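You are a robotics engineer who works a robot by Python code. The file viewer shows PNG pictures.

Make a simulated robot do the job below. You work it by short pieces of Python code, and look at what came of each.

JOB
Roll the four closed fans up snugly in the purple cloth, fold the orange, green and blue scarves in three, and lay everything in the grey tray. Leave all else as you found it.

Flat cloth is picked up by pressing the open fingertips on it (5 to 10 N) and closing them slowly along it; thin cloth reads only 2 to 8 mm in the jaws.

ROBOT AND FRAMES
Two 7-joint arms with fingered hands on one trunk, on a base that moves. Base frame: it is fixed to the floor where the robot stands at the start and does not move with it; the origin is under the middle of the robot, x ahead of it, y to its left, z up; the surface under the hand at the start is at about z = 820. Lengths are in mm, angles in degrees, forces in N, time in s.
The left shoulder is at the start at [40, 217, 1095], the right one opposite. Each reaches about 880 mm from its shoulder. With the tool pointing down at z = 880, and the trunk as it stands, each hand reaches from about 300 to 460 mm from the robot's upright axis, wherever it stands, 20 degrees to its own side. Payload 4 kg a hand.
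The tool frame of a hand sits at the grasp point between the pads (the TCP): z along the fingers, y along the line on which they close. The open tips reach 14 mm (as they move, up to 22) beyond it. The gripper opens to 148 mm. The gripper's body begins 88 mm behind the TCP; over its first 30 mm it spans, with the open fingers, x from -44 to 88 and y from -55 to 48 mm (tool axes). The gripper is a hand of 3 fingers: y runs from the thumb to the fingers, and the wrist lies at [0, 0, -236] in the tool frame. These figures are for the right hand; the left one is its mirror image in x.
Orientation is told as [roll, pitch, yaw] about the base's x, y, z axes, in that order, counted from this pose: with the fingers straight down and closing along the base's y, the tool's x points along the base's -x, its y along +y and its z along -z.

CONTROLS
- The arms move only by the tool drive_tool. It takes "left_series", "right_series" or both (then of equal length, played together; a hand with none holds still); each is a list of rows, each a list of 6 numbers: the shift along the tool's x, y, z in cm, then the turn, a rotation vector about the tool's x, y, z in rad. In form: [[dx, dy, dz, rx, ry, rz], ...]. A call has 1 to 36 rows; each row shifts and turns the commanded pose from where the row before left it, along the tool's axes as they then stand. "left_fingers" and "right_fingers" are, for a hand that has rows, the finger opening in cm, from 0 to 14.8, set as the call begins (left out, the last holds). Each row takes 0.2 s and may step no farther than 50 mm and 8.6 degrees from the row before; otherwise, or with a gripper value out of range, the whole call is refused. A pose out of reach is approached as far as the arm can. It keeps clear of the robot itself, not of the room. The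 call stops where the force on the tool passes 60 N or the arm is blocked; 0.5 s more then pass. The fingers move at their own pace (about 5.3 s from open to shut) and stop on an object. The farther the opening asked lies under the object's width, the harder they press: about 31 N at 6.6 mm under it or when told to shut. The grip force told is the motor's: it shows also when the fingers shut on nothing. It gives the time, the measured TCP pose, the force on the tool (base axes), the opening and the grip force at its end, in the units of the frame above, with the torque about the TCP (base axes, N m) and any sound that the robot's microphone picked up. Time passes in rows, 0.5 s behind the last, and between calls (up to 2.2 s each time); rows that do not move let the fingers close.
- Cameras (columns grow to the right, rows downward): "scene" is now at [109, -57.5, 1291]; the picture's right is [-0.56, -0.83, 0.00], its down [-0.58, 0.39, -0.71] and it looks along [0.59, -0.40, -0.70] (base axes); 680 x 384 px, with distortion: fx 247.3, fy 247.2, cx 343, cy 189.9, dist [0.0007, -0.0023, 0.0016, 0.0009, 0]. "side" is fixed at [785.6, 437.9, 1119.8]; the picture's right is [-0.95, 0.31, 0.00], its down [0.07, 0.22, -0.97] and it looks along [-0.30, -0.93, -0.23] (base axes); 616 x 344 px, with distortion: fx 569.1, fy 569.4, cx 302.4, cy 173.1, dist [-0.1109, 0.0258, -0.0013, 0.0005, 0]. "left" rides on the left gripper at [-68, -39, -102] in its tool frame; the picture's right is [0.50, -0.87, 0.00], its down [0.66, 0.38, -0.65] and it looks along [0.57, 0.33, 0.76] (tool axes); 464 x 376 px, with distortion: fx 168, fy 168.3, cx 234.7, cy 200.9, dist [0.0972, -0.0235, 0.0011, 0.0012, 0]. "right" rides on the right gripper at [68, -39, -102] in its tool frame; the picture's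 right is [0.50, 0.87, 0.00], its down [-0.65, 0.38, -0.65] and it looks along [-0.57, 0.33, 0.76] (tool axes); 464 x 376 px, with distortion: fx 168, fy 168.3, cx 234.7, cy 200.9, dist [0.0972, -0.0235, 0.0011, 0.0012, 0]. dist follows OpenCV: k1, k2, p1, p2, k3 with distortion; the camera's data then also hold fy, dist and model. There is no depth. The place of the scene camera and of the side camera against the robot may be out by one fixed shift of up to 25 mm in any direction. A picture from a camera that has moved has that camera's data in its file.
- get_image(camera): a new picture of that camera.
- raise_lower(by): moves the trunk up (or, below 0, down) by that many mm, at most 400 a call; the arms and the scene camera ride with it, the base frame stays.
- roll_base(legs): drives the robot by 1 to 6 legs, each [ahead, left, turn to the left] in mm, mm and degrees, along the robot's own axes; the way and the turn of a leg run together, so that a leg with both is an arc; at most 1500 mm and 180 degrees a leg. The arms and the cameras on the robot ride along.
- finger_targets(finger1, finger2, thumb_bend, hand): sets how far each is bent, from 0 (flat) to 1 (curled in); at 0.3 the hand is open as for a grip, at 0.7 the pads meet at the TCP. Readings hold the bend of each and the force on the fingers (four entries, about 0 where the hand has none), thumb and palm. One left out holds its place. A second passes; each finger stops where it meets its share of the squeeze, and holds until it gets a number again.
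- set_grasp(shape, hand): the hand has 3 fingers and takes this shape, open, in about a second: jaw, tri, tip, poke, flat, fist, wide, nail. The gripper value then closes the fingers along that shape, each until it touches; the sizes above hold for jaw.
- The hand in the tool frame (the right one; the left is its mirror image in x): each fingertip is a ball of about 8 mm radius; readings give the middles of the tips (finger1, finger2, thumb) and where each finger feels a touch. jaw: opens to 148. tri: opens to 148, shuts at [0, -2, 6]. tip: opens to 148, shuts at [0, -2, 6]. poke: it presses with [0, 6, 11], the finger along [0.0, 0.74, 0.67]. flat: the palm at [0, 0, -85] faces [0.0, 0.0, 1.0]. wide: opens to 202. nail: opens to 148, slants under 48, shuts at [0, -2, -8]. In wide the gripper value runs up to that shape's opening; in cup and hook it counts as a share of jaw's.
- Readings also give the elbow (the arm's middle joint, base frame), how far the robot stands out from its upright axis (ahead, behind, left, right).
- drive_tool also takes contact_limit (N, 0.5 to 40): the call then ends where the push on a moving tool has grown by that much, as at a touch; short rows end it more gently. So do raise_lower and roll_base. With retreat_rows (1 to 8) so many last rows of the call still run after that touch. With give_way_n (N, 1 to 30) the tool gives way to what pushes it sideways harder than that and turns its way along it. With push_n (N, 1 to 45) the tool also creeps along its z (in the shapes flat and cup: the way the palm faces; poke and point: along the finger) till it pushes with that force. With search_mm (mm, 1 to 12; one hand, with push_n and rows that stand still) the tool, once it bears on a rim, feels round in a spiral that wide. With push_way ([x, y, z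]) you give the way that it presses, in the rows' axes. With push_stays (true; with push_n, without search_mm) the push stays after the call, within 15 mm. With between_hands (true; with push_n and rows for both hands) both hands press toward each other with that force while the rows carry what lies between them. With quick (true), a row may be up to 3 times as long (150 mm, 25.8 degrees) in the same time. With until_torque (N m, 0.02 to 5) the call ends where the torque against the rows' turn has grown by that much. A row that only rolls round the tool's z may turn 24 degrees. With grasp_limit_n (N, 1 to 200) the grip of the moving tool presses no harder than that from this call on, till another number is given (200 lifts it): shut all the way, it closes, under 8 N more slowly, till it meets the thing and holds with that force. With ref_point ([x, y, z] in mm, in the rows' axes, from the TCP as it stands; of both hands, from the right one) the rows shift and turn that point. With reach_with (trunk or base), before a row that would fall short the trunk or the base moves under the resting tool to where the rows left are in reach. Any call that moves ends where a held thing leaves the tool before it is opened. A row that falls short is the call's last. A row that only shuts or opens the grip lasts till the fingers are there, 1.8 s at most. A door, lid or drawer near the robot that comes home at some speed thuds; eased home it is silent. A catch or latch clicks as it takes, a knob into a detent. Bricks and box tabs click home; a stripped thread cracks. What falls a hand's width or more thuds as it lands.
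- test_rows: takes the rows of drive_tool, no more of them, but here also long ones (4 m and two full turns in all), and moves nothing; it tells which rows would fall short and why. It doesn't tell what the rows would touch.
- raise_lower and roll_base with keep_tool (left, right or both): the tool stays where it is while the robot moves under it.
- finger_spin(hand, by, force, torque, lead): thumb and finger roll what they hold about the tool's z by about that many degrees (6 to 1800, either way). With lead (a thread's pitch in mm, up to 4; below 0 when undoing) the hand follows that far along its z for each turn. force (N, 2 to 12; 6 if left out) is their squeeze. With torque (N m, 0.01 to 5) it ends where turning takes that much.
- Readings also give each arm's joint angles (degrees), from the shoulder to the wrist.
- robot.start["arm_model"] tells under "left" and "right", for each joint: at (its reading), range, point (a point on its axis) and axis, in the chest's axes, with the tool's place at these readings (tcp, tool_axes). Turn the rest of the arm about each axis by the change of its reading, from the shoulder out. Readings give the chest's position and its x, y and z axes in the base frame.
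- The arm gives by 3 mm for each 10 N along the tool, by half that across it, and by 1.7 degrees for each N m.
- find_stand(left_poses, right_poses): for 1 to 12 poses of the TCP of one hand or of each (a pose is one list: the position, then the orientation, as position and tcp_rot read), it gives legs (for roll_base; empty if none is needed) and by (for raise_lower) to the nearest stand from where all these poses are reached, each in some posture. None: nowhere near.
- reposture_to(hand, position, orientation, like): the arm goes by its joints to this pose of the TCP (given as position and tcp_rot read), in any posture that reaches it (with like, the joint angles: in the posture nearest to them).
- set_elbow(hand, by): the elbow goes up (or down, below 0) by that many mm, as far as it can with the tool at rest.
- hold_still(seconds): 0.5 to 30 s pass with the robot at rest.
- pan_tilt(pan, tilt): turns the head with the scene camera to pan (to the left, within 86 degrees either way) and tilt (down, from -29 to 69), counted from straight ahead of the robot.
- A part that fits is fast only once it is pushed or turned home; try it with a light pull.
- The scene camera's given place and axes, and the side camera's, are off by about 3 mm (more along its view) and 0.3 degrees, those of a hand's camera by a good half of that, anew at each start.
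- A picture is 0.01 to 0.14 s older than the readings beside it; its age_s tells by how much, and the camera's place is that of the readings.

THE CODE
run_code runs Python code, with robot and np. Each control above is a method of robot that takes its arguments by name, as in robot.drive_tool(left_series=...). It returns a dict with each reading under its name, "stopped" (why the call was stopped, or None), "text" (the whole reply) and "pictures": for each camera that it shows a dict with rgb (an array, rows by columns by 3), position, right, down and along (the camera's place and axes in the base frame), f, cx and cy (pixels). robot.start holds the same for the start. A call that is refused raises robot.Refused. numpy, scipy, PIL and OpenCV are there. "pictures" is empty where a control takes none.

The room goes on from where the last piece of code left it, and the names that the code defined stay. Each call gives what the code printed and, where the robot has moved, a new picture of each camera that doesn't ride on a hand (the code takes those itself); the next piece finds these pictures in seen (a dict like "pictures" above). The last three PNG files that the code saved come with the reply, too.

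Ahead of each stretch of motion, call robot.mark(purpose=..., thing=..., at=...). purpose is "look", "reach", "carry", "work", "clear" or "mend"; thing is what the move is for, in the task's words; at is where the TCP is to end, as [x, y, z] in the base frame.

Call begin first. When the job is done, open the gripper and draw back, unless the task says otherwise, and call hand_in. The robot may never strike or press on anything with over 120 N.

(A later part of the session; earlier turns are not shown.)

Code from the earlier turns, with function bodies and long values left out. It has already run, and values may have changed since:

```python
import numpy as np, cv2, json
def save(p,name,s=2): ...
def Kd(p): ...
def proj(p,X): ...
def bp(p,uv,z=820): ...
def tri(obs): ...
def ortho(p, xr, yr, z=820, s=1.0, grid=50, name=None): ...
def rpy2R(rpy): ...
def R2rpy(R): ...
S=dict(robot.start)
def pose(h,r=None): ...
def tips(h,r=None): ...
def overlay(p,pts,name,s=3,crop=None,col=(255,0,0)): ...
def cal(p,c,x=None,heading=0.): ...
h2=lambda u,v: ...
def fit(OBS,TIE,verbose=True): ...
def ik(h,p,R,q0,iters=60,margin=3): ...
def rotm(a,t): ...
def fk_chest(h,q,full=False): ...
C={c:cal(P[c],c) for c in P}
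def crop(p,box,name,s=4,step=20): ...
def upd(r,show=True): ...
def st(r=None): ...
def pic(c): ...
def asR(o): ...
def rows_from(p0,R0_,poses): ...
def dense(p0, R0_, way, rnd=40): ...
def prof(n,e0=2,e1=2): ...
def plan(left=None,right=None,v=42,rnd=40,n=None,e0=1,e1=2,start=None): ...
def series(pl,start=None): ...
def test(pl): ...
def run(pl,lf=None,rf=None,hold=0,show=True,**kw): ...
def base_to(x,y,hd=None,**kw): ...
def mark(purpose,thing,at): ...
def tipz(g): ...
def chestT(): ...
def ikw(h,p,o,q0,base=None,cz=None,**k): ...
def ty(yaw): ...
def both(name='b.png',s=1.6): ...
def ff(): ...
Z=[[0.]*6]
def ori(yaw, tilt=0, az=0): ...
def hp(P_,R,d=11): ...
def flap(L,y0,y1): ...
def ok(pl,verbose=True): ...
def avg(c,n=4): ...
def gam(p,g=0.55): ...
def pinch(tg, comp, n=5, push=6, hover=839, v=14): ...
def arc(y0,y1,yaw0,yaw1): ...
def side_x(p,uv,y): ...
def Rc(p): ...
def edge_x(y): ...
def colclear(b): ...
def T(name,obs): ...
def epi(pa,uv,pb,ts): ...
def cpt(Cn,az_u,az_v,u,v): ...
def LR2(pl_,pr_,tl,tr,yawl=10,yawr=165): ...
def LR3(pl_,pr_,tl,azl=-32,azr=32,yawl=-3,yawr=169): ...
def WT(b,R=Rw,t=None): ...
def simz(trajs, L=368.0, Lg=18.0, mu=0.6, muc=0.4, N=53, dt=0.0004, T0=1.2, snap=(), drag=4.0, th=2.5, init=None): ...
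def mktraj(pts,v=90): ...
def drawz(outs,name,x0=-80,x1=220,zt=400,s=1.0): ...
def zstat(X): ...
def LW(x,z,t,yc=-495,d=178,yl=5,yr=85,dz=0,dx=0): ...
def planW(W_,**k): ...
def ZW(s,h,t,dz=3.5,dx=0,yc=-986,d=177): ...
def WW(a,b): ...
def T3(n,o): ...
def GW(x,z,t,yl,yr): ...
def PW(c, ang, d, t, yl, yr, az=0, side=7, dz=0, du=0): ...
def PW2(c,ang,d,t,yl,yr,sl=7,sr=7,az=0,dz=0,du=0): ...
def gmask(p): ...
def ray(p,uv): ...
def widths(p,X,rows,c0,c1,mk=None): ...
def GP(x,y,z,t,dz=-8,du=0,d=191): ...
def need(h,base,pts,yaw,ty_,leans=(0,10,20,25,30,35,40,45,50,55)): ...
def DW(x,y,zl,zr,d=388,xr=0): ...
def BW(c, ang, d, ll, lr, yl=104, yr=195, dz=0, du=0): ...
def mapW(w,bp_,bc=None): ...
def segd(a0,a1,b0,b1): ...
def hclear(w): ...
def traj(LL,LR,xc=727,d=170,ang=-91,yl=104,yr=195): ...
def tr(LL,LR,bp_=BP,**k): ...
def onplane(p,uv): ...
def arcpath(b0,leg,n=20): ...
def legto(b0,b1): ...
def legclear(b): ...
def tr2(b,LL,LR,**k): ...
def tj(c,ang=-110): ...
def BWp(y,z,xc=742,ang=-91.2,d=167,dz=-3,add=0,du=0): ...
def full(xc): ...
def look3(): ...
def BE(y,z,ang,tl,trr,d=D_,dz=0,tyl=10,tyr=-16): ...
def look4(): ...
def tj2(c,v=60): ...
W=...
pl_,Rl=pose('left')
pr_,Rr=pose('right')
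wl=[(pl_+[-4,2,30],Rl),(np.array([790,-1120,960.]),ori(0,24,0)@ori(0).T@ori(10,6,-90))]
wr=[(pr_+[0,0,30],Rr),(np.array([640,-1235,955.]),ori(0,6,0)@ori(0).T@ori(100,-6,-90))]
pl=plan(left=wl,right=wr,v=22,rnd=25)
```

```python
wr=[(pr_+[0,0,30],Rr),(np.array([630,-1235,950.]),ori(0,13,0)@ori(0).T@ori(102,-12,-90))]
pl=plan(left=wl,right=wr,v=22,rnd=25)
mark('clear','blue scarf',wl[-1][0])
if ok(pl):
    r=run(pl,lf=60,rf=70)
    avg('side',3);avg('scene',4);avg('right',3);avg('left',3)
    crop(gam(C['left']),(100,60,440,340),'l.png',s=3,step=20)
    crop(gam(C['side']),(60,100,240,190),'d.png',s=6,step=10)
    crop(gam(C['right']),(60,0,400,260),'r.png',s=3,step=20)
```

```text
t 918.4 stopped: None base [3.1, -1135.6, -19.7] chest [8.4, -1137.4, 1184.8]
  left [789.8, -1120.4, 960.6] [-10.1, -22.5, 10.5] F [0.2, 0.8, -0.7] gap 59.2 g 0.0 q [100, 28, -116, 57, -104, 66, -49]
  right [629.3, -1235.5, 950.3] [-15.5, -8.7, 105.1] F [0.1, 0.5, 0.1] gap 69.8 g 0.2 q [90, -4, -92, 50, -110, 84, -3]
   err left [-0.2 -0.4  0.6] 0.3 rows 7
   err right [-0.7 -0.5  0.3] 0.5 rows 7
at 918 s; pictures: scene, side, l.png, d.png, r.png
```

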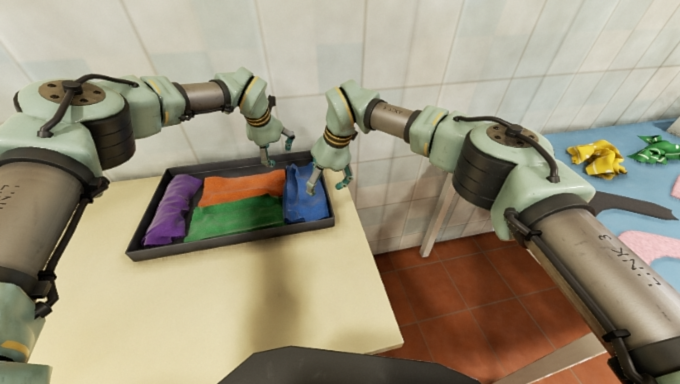

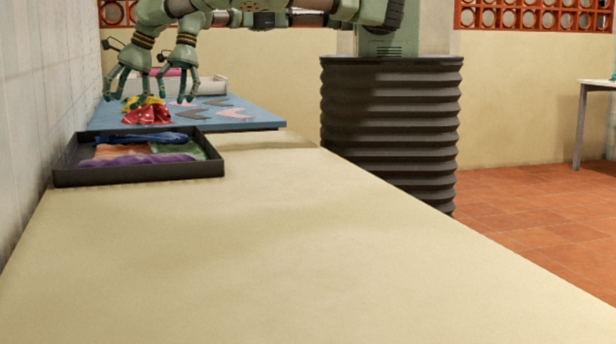

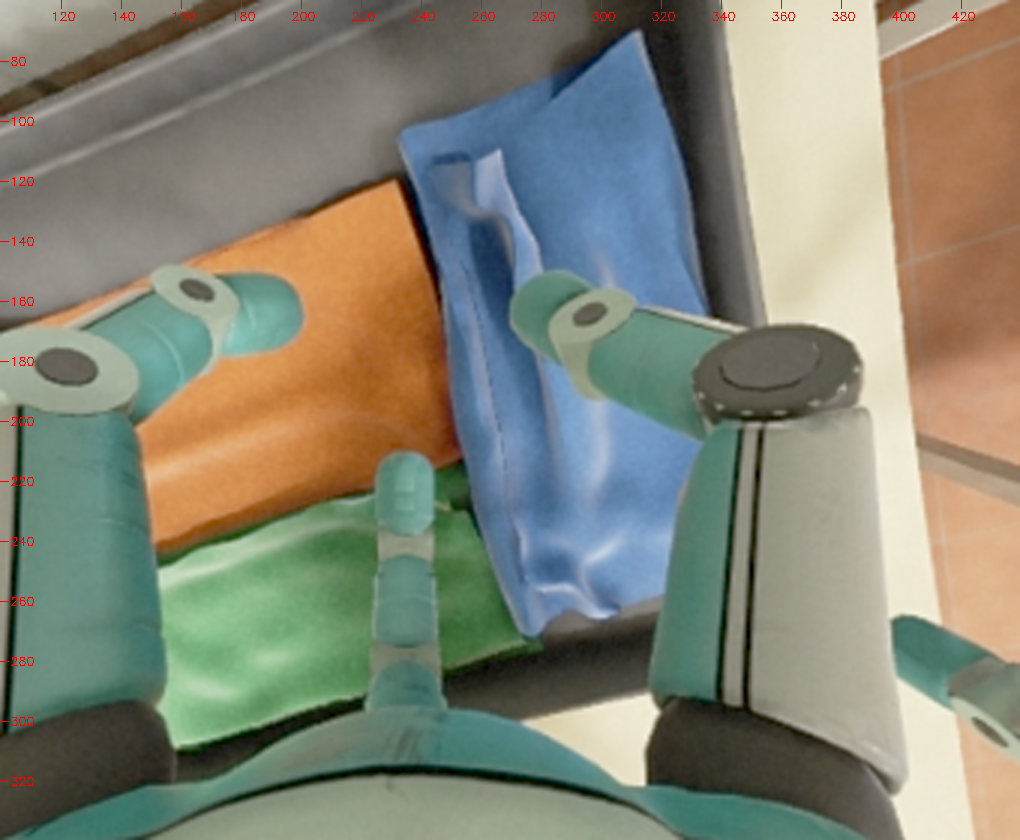

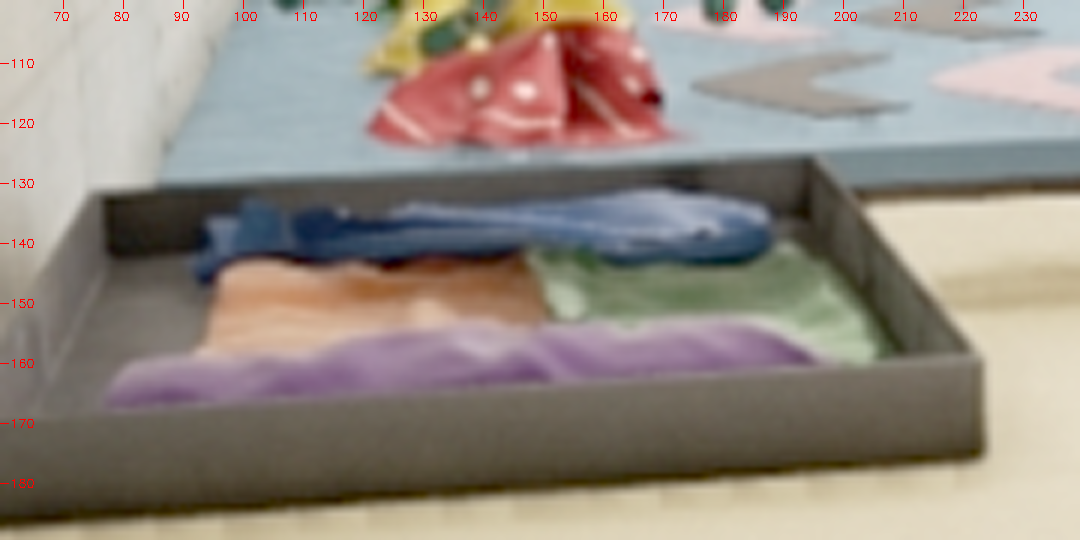

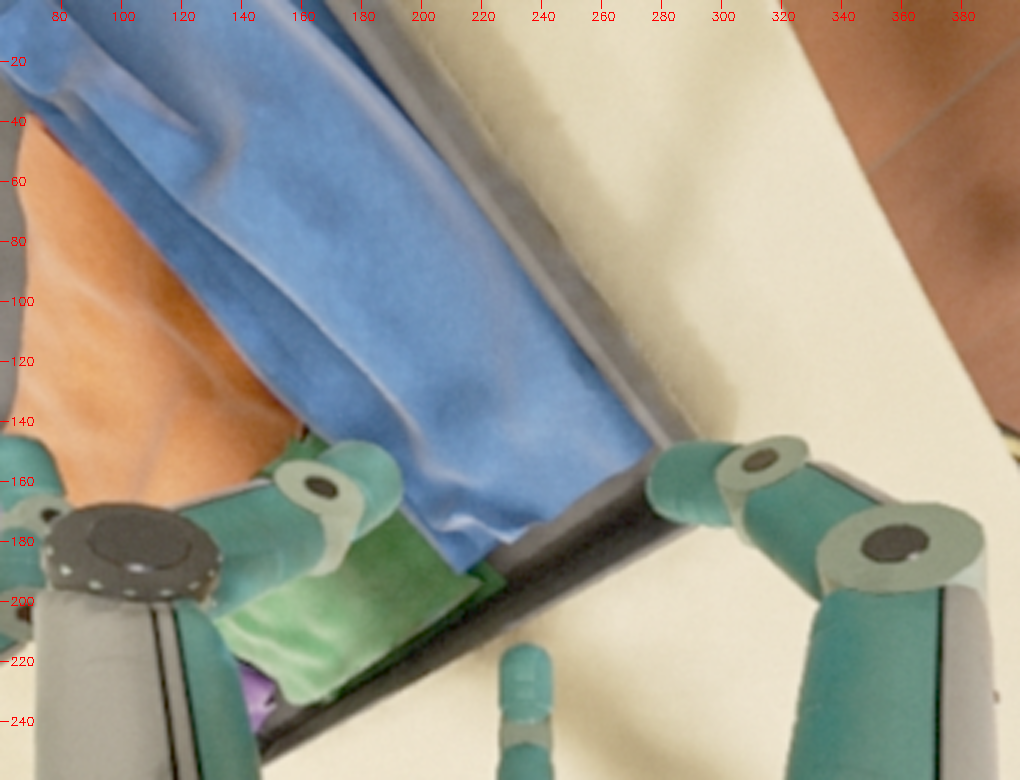

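```python
T3('tuft',[(C['left'],(265,110)),(C['side'],(103,133))])
T3('far top corner',[(C['left'],(243,112)),(C['side'],(100,137))])
T3('ridge far',[(C['left'],(272,135)),(C['right'],(90,28))])
T3('near corner',[(C['left'],(277,255)),(C['right'],(206,176))])
T3('near side bump',[(C['left'],(305,264)),(C['right'],(230,180))])
T3('fold1 near end',[(C['left'],(276,272)),(C['right'],(214,191))])
T3('fold1 far end',[(C['left'],(233,105)),(C['side'],(92,142))])
T3('fold2 far end',[(C['left'],(312,70)),(C['side'],(94,135.5))])
for uv in[(272,135),(279,165),(283,200),(288,230)]: print('ridge',np.round(bp(C['left'],uv,856)))
for uv in[(299,150),(300,200),(300,235)]: print('hump',np.round(bp(C['left'],uv,856)))
for uv in[(253,147),(262,185),(268,215),(274,250)]: print('edge',np.round(bp(C['left'],uv,850)))
for uv in[(245,150),(250,195),(260,230)]: print('fold1',np.round(bp(C['left'],uv,845)))
ortho(C['left'],(580,930),(-1280,-1060),z=850,s=2.6,grid=50,name='o.png')
print(np.round(tips('left')),S['left_fingertips'])
```

```text
tuft [  843. -1175.   860.] [4.2, 4.2]
far top corner [  851. -1151.   853.] [4.8, 4.8]
ridge far [  818. -1175.   859.] [0.3, 0.3]
near corner [  642. -1130.   845.] [1.9, 1.9]
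near side bump [  617. -1166.   851.] [3.7, 3.7]
fold1 near end [  615. -1120.   847.] [1.2, 1.2]
fold1 far end [  869. -1143.   842.] [1.1, 1.1]
fold2 far end [  866. -1239.   844.] [0.6, 0.6]
ridge [  818. -1176.   856.]
ridge [  780. -1174.   856.]
ridge [  733. -1165.   856.]
ridge [  686. -1159.   856.]
hump [  789. -1202.   856.]
hump [  725. -1187.   856.]
hump [  673. -1173.   856.]
edge [  814. -1150.   850.]
edge [  762. -1145.   850.]
edge [  716. -1139.   850.]
edge [  658. -1130.   850.]
fold1 [  814. -1139.   845.]
fold1 [  752. -1124.   845.]
fold1 [  694. -1120.   845.]
[[  821. -1096.   964.]
 [  760. -1108.   939.]
 [  797. -1158.   960.]] [[-33.7, 19.8, 6.5], [33.0, 18.7, 6.1], [-0.3, -37.9, 7.0]]
at 918 s; pictures: o.png
```

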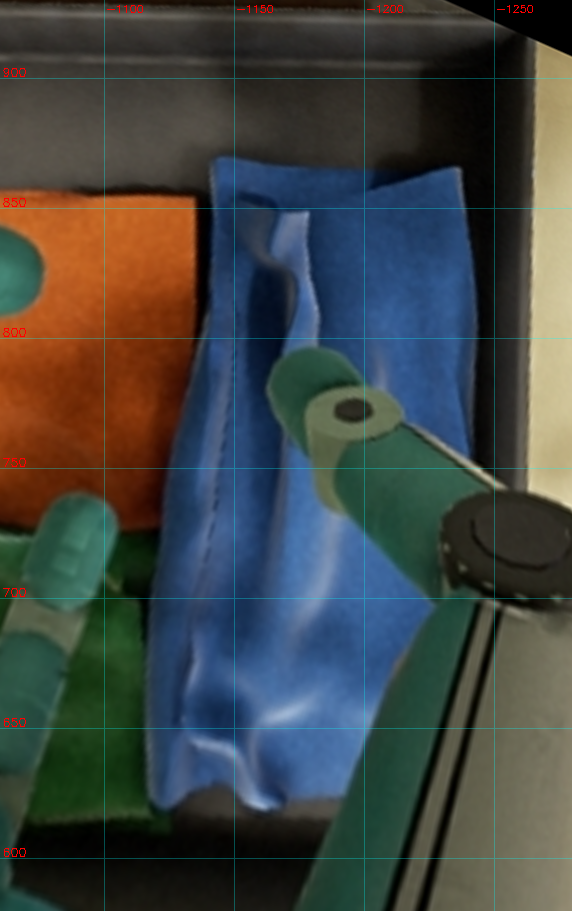

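```python
R1=ori(0,23,0)@ori(0).T@ori(10,4,-90)
p1=np.array([824,-1159,853.])
wl=[(p1+[-4,0,45],R1),(p1,R1)]
wr=[(np.array([560,-1330,1020.]),ori(90,5,-20)),(np.array([500,-1400,1050.]),ori(75))]
pl=plan(left=wl,right=wr,v=24,rnd=25,e1=3)
print([hclear((a,b))[0] for a,b in zip(pl['left'],pl['right'])])
mark('work','blue scarf',p1)
def pw(h): return [float(v) for v in pose(h)[1].T@np.array([0,0,-1.])]
if ok(pl):
    r=run(pl,lf=6,rf=148,hold=0)
    print(np.round(tips('left')))
    r=upd(robot.drive_tool(left_series=Z*4,push_n=3.5,push_way=pw('left')))
    print(np.round(tips('left')))
    avg('left',3);crop(gam(C['left']),(100,60,440,340),'l.png',s=3,step=20)
    avg('scene',3);crop(gam(C['scene']),(265,155,340,230),'s.png',s=11,step=10)
```

```text
[203, 214, 223, 229, 237, 246, 262, 282, 303, 321, 333, 340]
left hand would fall short: row 8, 9, 10, 12 (row 8: the arm is stretched; short by 10.0 mm and 0.0 degrees; no clear posture reaches the last pose from here; it does with the base 100.0 mm ahead and 0.0 to the left; it does with the tool turned by [4.0, -29.0, 4.0] degrees about the base axes; with reach_with the robot looks for a place from which the rows are in reach)
left fingertips at the last pose, as now bent (base frame): [[855.0, -1135.0, 857.0], [795.0, -1147.0, 832.0], [833.0, -1197.0, 852.0]]
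right fingertips at the last pose, as now bent (base frame): [[469.0, -1429.0, 1043.0], [490.0, -1358.0, 1043.0], [542.0, -1411.0, 1043.0]]
at 918 s; pictures: scene, side
```

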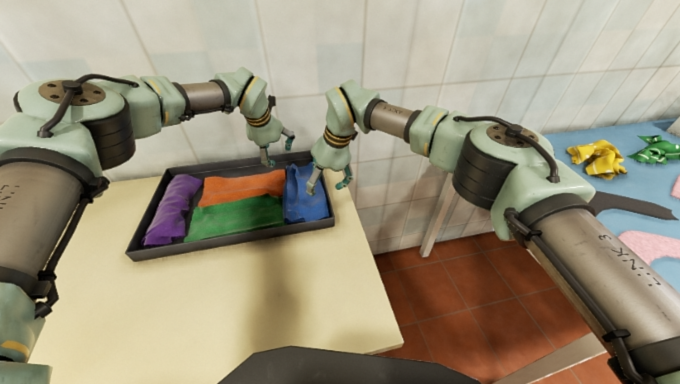

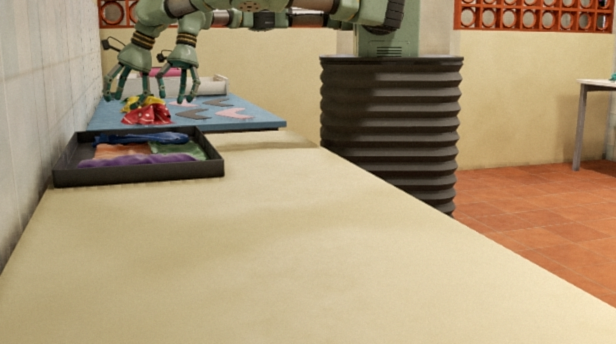

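```python
R1=ori(0,29,0)@ori(0).T@ori(20,8,-90)
p1=np.array([822,-1157,855.])
wl=[(p1+[-4,0,48],R1),(p1,R1)]
pl=plan(left=wl,right=wr,v=24,rnd=25,e1=4)
mark('work','blue scarf',p1)
if ok(pl):
    r=run(pl,lf=6,rf=148,hold=0)
    print(np.round(tips('left')))
    r=upd(robot.drive_tool(left_series=Z*4,push_n=3.5,push_way=pw('left')))
    print(np.round(tips('left')))
    avg('left',3);crop(gam(C['left']),(100,60,440,340),'l.png',s=3,step=20)
    avg('scene',3);crop(gam(C['scene']),(265,155,340,230),'s.png',s=11,step=10)
```

```text
t 922.3 stopped: None base [3.1, -1135.6, -19.7] chest [8.0, -1138.4, 1184.8]
  left [822.8, -1157.0, 854.3] [-18.3, -24.6, 22.3] F [0.3, 0.4, -0.6] gap 4.7 g 0.1 q [84, 18, -111, 38, -104, 52, -39]
  right [499.9, -1399.6, 1049.4] [-0.2, -0.2, 74.8] F [0.2, 0.0, -0.1] gap 147.8 g 0.1 q [107, 19, -100, 79, -108, 108, 20]
   err left [ 0.8  0.  -0.7] 0.5 rows 12
   err right [-0.1  0.4 -0.6] 0.3 rows 12
[[  832. -1149.   852.]
 [  817. -1156.   844.]
 [  828. -1167.   852.]]
t 923.6 stopped: None base [3.1, -1135.6, -19.7] chest [7.8, -1138.5, 1184.8]
  left [823.4, -1157.4, 848.9] [-18.3, -24.6, 22.3] F [0.6, 0.1, 0.4] gap 4.7 g 0.0 q [84, 18, -110, 36, -104, 51, -40]
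  right [499.7, -1399.3, 1049.0] [-0.2, -0.2, 74.8] F [0.4, 0.2, -0.4] gap 147.8 g 0.1 q [107, 18, -100, 79, -108, 107, 20]
[[  832. -1149.   846.]
 [  817. -1157.   839.]
 [  828. -1168.   847.]]
at 924 s; pictures: scene, side, l.png, s.png
```

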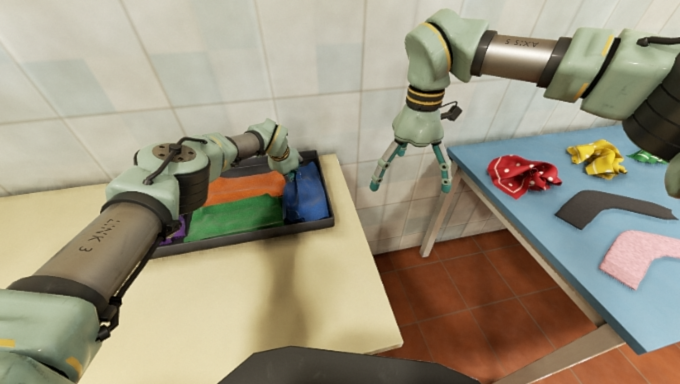

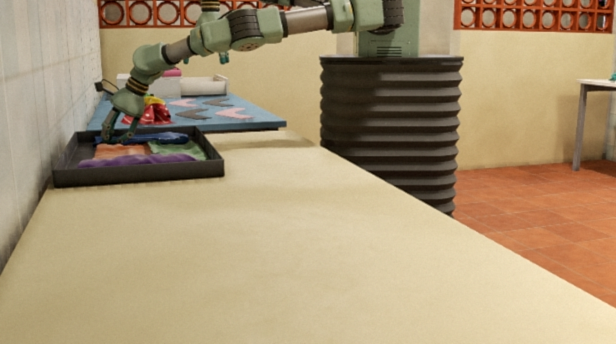

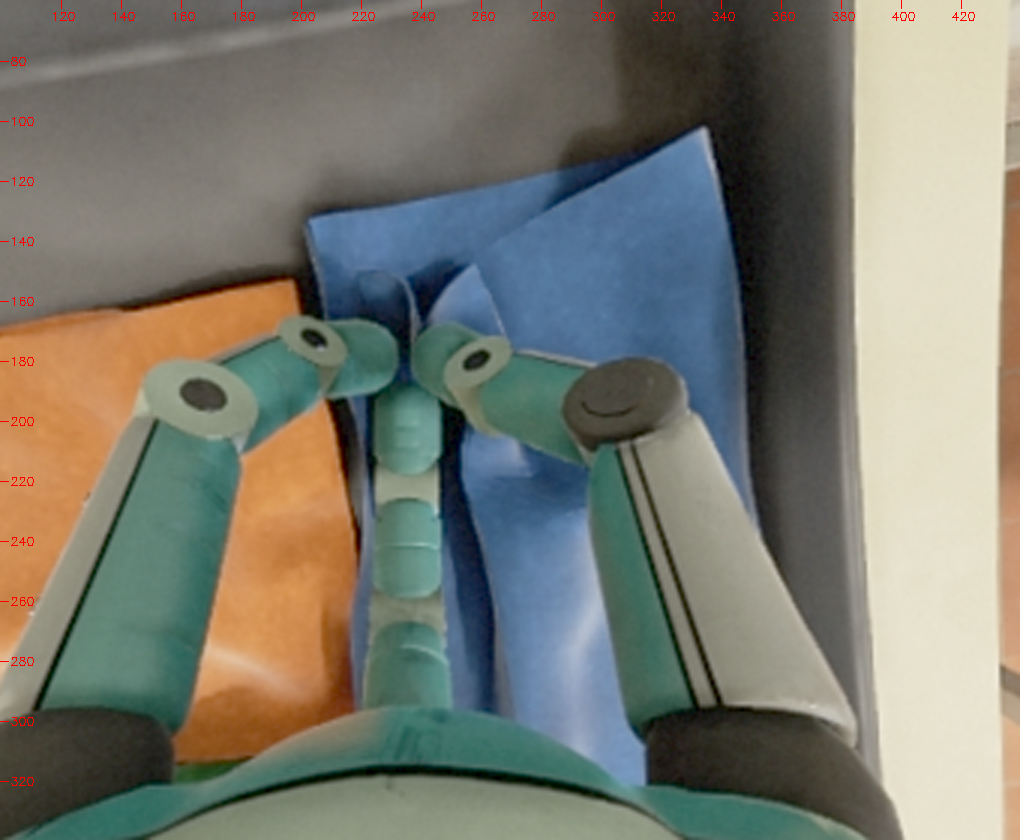

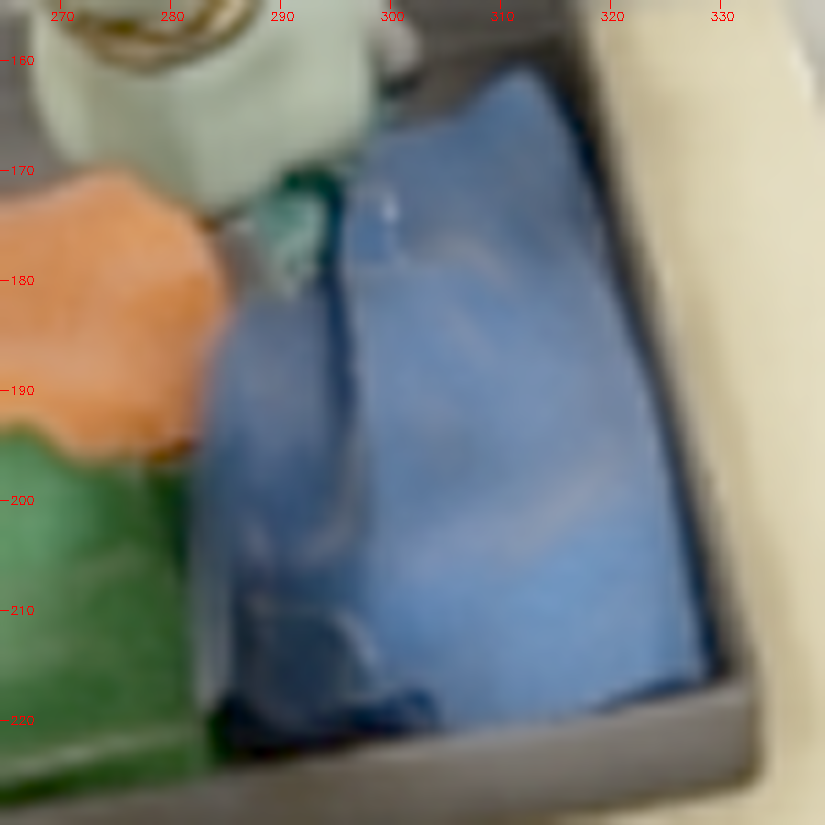

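```python
R=pose('left')[1]
stp=[float(v) for v in R.T@np.array([0.5,4.,0])/10]+[0.,0.,0.]
mark('work','blue scarf',pose('left')[0]+[2,16,0])
r=upd(robot.drive_tool(left_series=Z*2+[stp]*4,push_n=3.5,push_way=pw('left')))
print(np.round(tips('left')))
avg('left',3);crop(gam(C['left']),(100,60,440,340),'l.png',s=3,step=20)
avg('scene',3);crop(gam(C['scene']),(265,155,340,230),'s.png',s=11,step=10)
```

```text
t 925.5 stopped: None base [3.1, -1135.6, -19.7] chest [7.6, -1138.5, 1184.8]
  left [824.6, -1141.3, 845.7] [-18.3, -24.6, 22.3] F [0.2, -1.0, 1.7] gap 5.0 g 0.0 q [83, 20, -110, 38, -104, 51, -40]
  right [499.7, -1399.3, 1049.1] [-0.2, -0.2, 74.8] F [0.4, 0.0, 0.3] gap 147.8 g 0.2 q [107, 18, -100, 79, -108, 107, 20]
[[  834. -1133.   843.]
 [  818. -1141.   835.]
 [  829. -1151.   843.]]
at 926 s; pictures: scene, side, l.png, s.png
```

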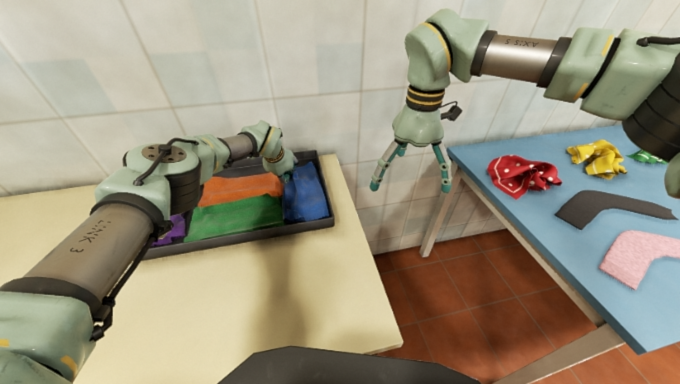

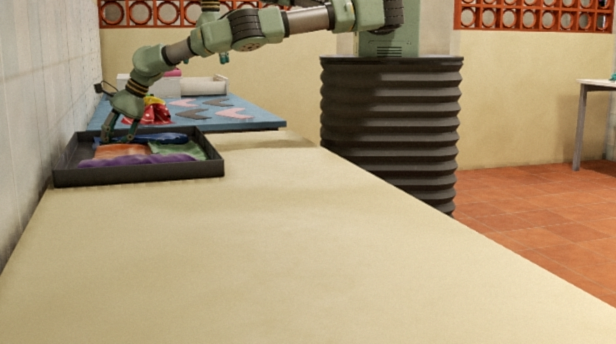

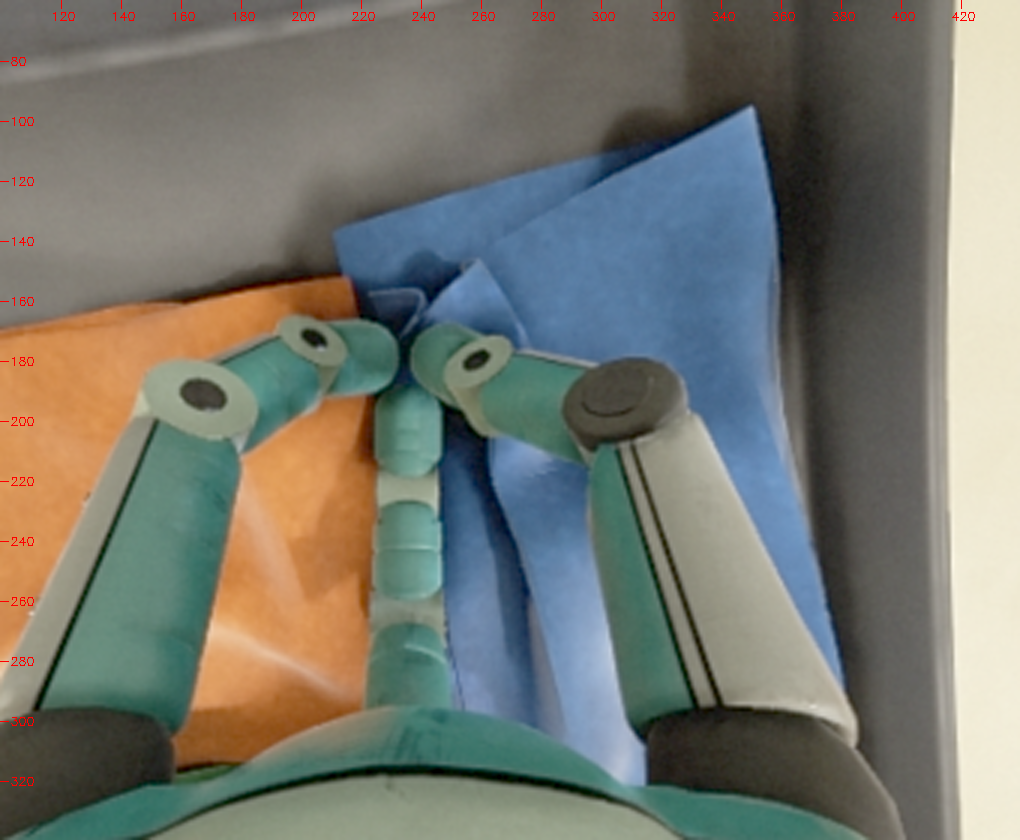

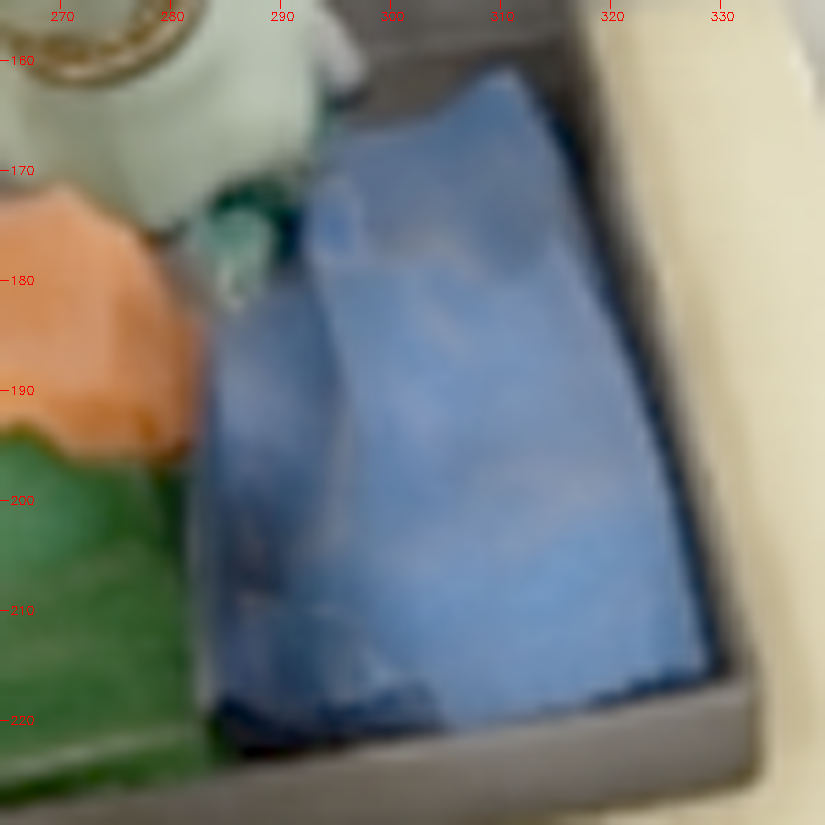

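```python
p0,R=pose('left')
p2=np.array([824,-1170,849.])
pl=plan(left=[(p0+[0,-2,34],R),(p2+[0,0,32],R),(p2,R)],v=14,rnd=14)
mark('work','blue scarf',p2)
if ok(pl):
    r=run(pl,show=False)
    r=upd(robot.drive_tool(left_series=Z*5,push_n=4,push_way=pw('left')))
    print(np.round(tips('left')))
    avg('left',3);crop(gam(C['left']),(100,60,440,340),'l.png',s=3,step=20)
    avg('scene',3);crop(gam(C['scene']),(265,155,340,230),'s.png',s=11,step=10)
    avg('side',3);crop(gam(C['side']),(60,100,240,190),'d.png',s=6,step=10)
```

```text
t 929.4 stopped: None base [3.1, -1135.6, -19.7] chest [7.1, -1138.6, 1184.8]
  left [824.3, -1170.2, 844.5] [-18.2, -24.6, 22.2] F [-0.8, 0.6, 3.8] gap 4.7 g 0.0 q [82, 14, -109, 30, -102, 52, -44]
  right [499.4, -1399.5, 1049.1] [-0.2, -0.3, 74.8] F [0.3, 0.1, -0.1] gap 147.8 g 0.1 q [107, 18, -100, 79, -108, 107, 20]
[[  833. -1162.   842.]
 [  820. -1169.   835.]
 [  829. -1180.   842.]]
at 929 s; pictures: scene, side, l.png, s.png, d.png
```

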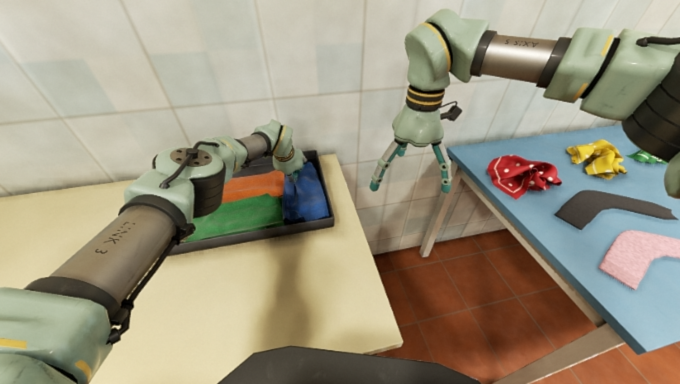

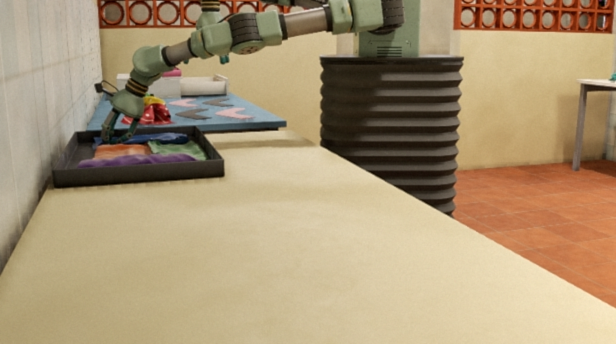

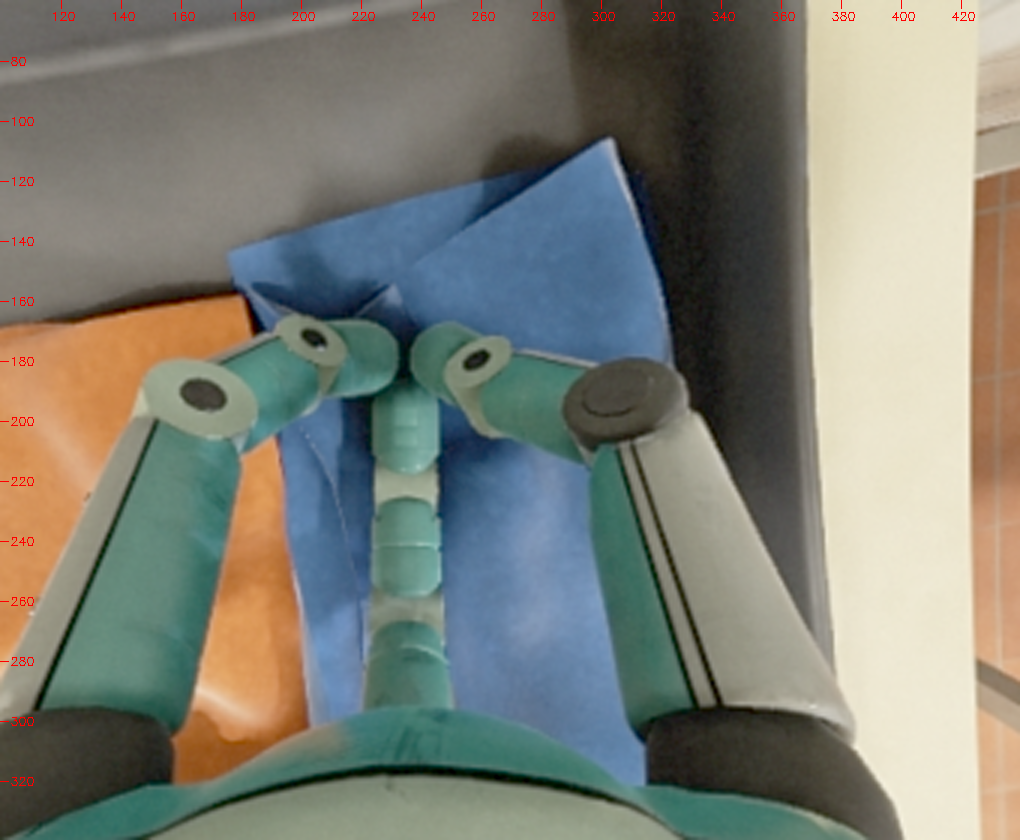

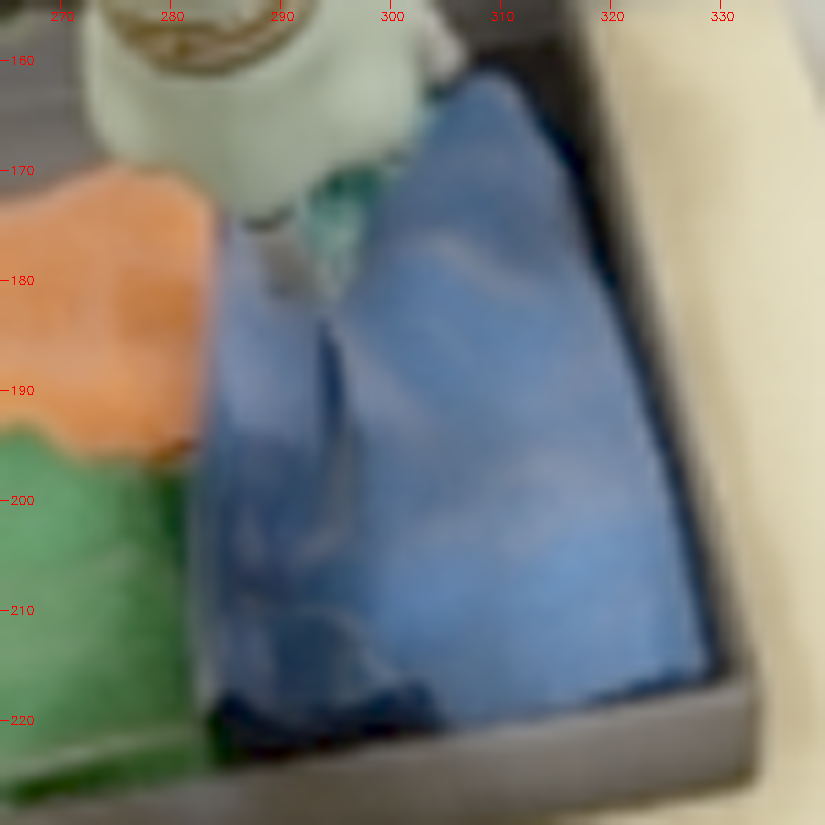

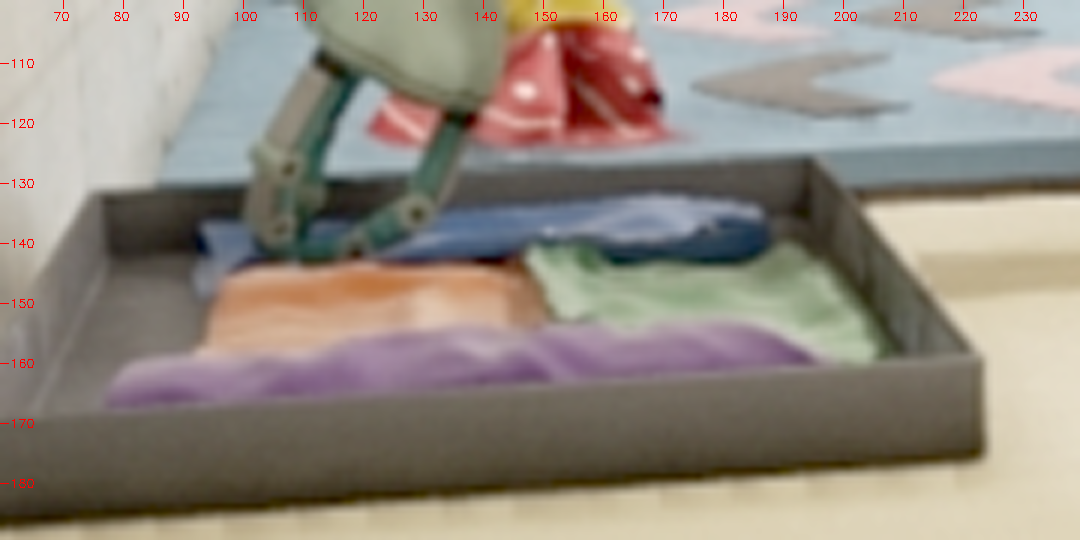

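```python
p0,R=pose('left')
R3=ori(-2);p3=np.array([676,-1153,848.])
wl=[(p0+[-8,0,45],R),(p3+[12,0,62],ori(0,4,0)@ori(0).T@ori(0)),(p3+[0,0,30],R3),(p3,R3)]
pl=plan(left=wl,v=22,rnd=25,e1=3)
mark('work','blue scarf',p3)
if ok(pl):
    # lift first with the fingers as they are, then open on the way
    a={'left':pl['left'][:3]};r=run(a,show=False)
    a={'left':pl['left'][3:]};r=run(a,lf=74,show=False)
    r=upd(robot.drive_tool(left_series=Z*5,push_n=5))
    print(np.round(tips('left')))
    avg('left',3);crop(gam(C['left']),(60,0,440,300),'l.png',s=3,step=20)
    avg('scene',3);crop(gam(C['scene']),(265,155,340,230),'s.png',s=11,step=10)
    avg('side',3);crop(gam(C['side']),(60,100,240,190),'d.png',s=6,step=10)
```

```text
t 935.7 stopped: None base [3.1, -1135.6, -19.7] chest [6.8, -1138.5, 1184.9]
  left [676.8, -1153.0, 842.5] [0.0, 0.1, -2.0] F [-0.7, 1.1, 6.1] gap 73.3 g 0.0 q [90, 20, -117, 52, -96, 82, -67]
  right [499.3, -1399.4, 1049.2] [-0.2, -0.3, 74.8] F [0.4, -0.5, -0.1] gap 147.8 g 0.1 q [107, 18, -100, 79, -108, 107, 20]
[[  715. -1133.   836.]
 [  639. -1129.   836.]
 [  675. -1198.   837.]]
at 936 s; pictures: scene, side, l.png, s.png, d.png
```

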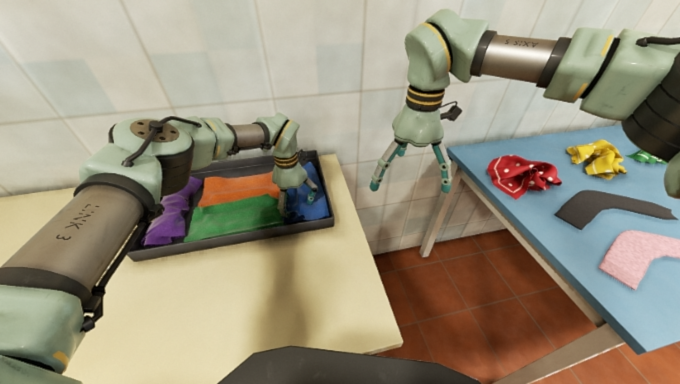

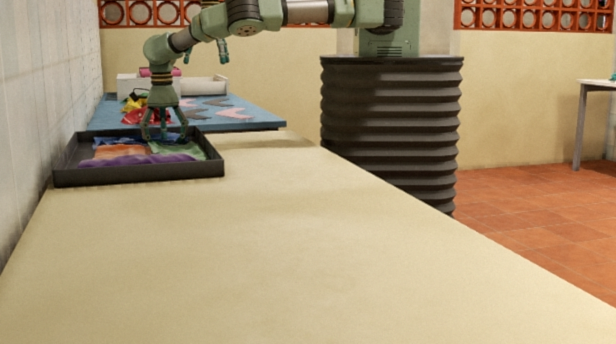

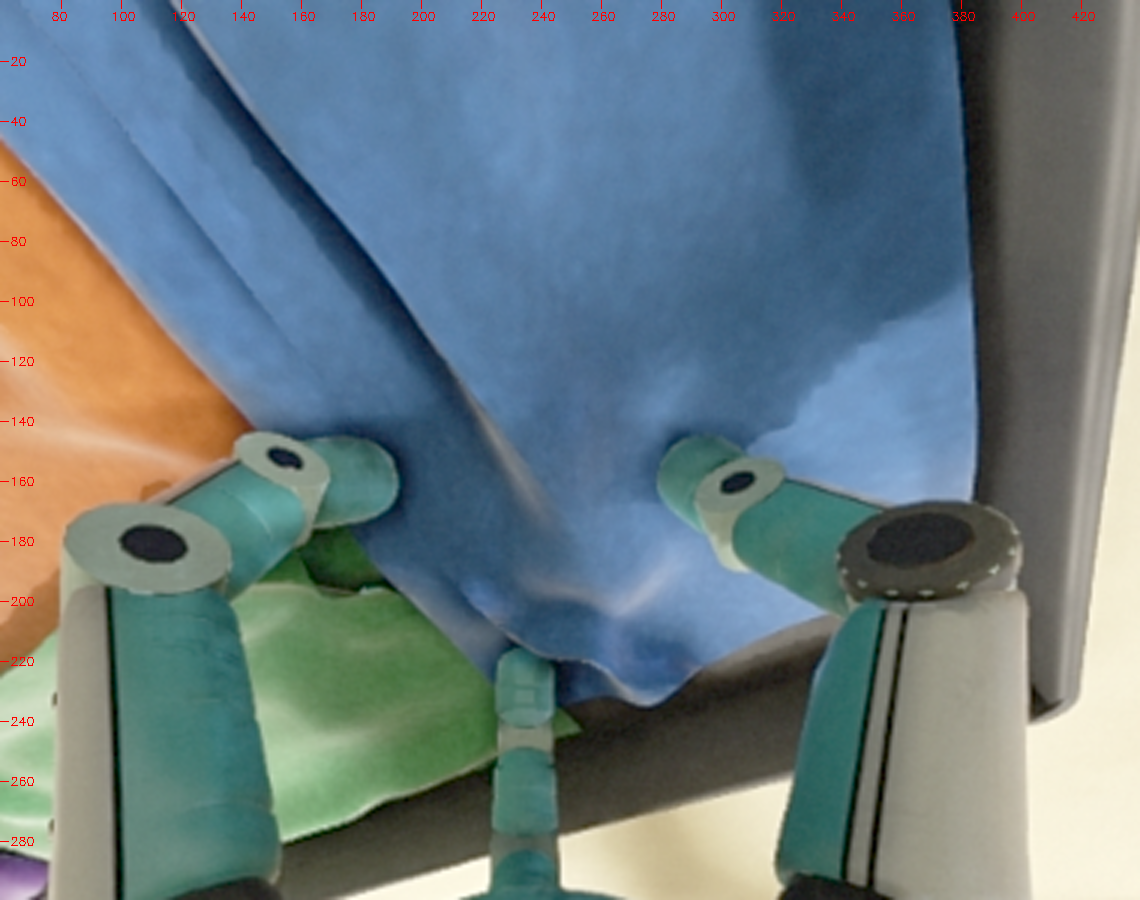

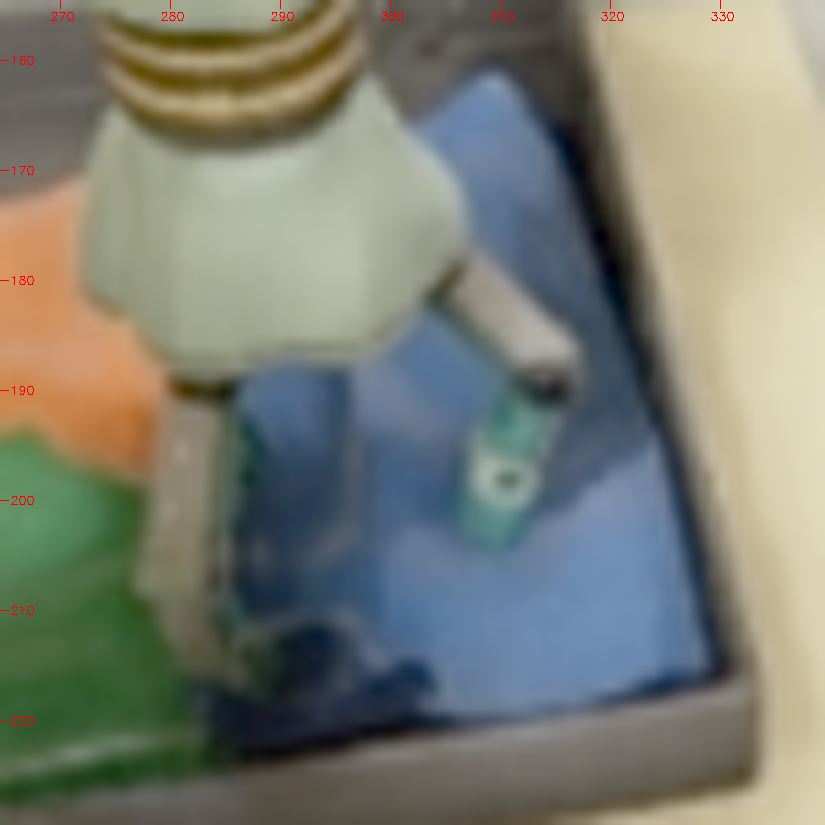

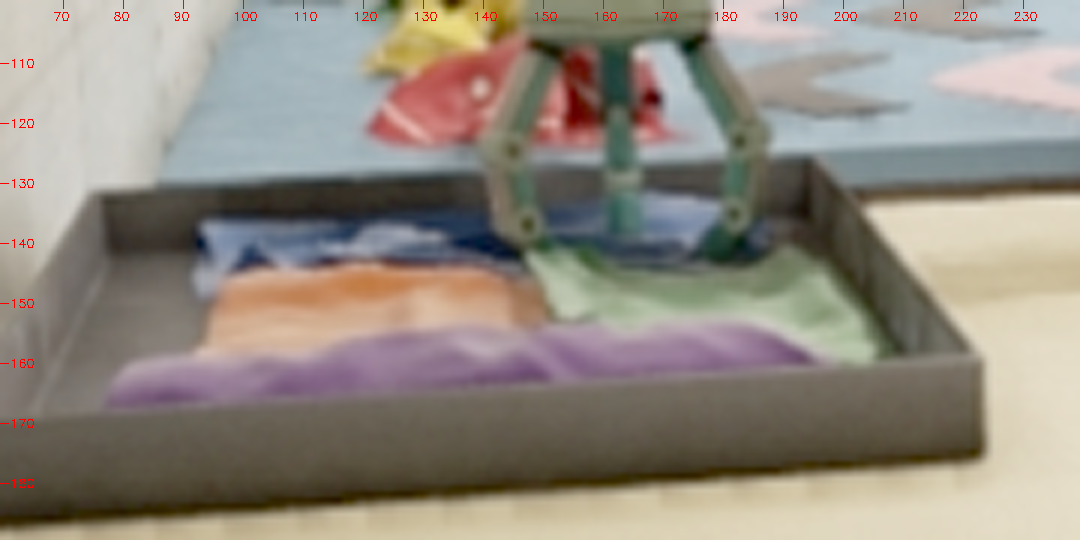

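```python
p0,R=pose('left')
pl=plan(left=[(p0+[0,0,55],R)],v=20,e1=0)
mark('clear','blue scarf',[630,-1030,1040])
pl2=None
if ok(pl):
    r=run(pl,show=False)
    pl2=plan(left=[(p0+[-5,15,110],R),(np.array([630,-1030,1040.]),ori(20))],v=30,rnd=40,e0=0)
    if ok(pl2):
        r=run(pl2,lf=148)
        avg('left',4);avg('scene',4);avg('side',4);avg('right',3)
        crop(gam(C['left']),(0,0,464,376),'l.png',s=2.5,step=20)
        crop(gam(C['scene']),(115,140,345,270),'s.png',s=6,step=10)
        crop(gam(C['side']),(45,110,240,195),'d.png',s=6,step=10)
```

```text
t 940.0 stopped: None base [3.1, -1135.6, -19.7] chest [7.5, -1137.6, 1184.8]
  left [630.2, -1029.8, 1040.6] [-0.1, 0.0, 19.8] F [0.5, -0.2, -0.2] gap 145.4 g 0.0 q [118, 42, -121, 82, -98, 98, -47]
  right [500.0, -1398.6, 1049.0] [-0.2, -0.2, 74.8] F [0.5, -0.2, 0.0] gap 147.8 g 0.2 q [107, 18, -100, 79, -108, 107, 20]
   err left [0.2 0.2 0.6] 0.2 rows 8
at 940 s; pictures: scene, side, l.png, s.png, d.png
```

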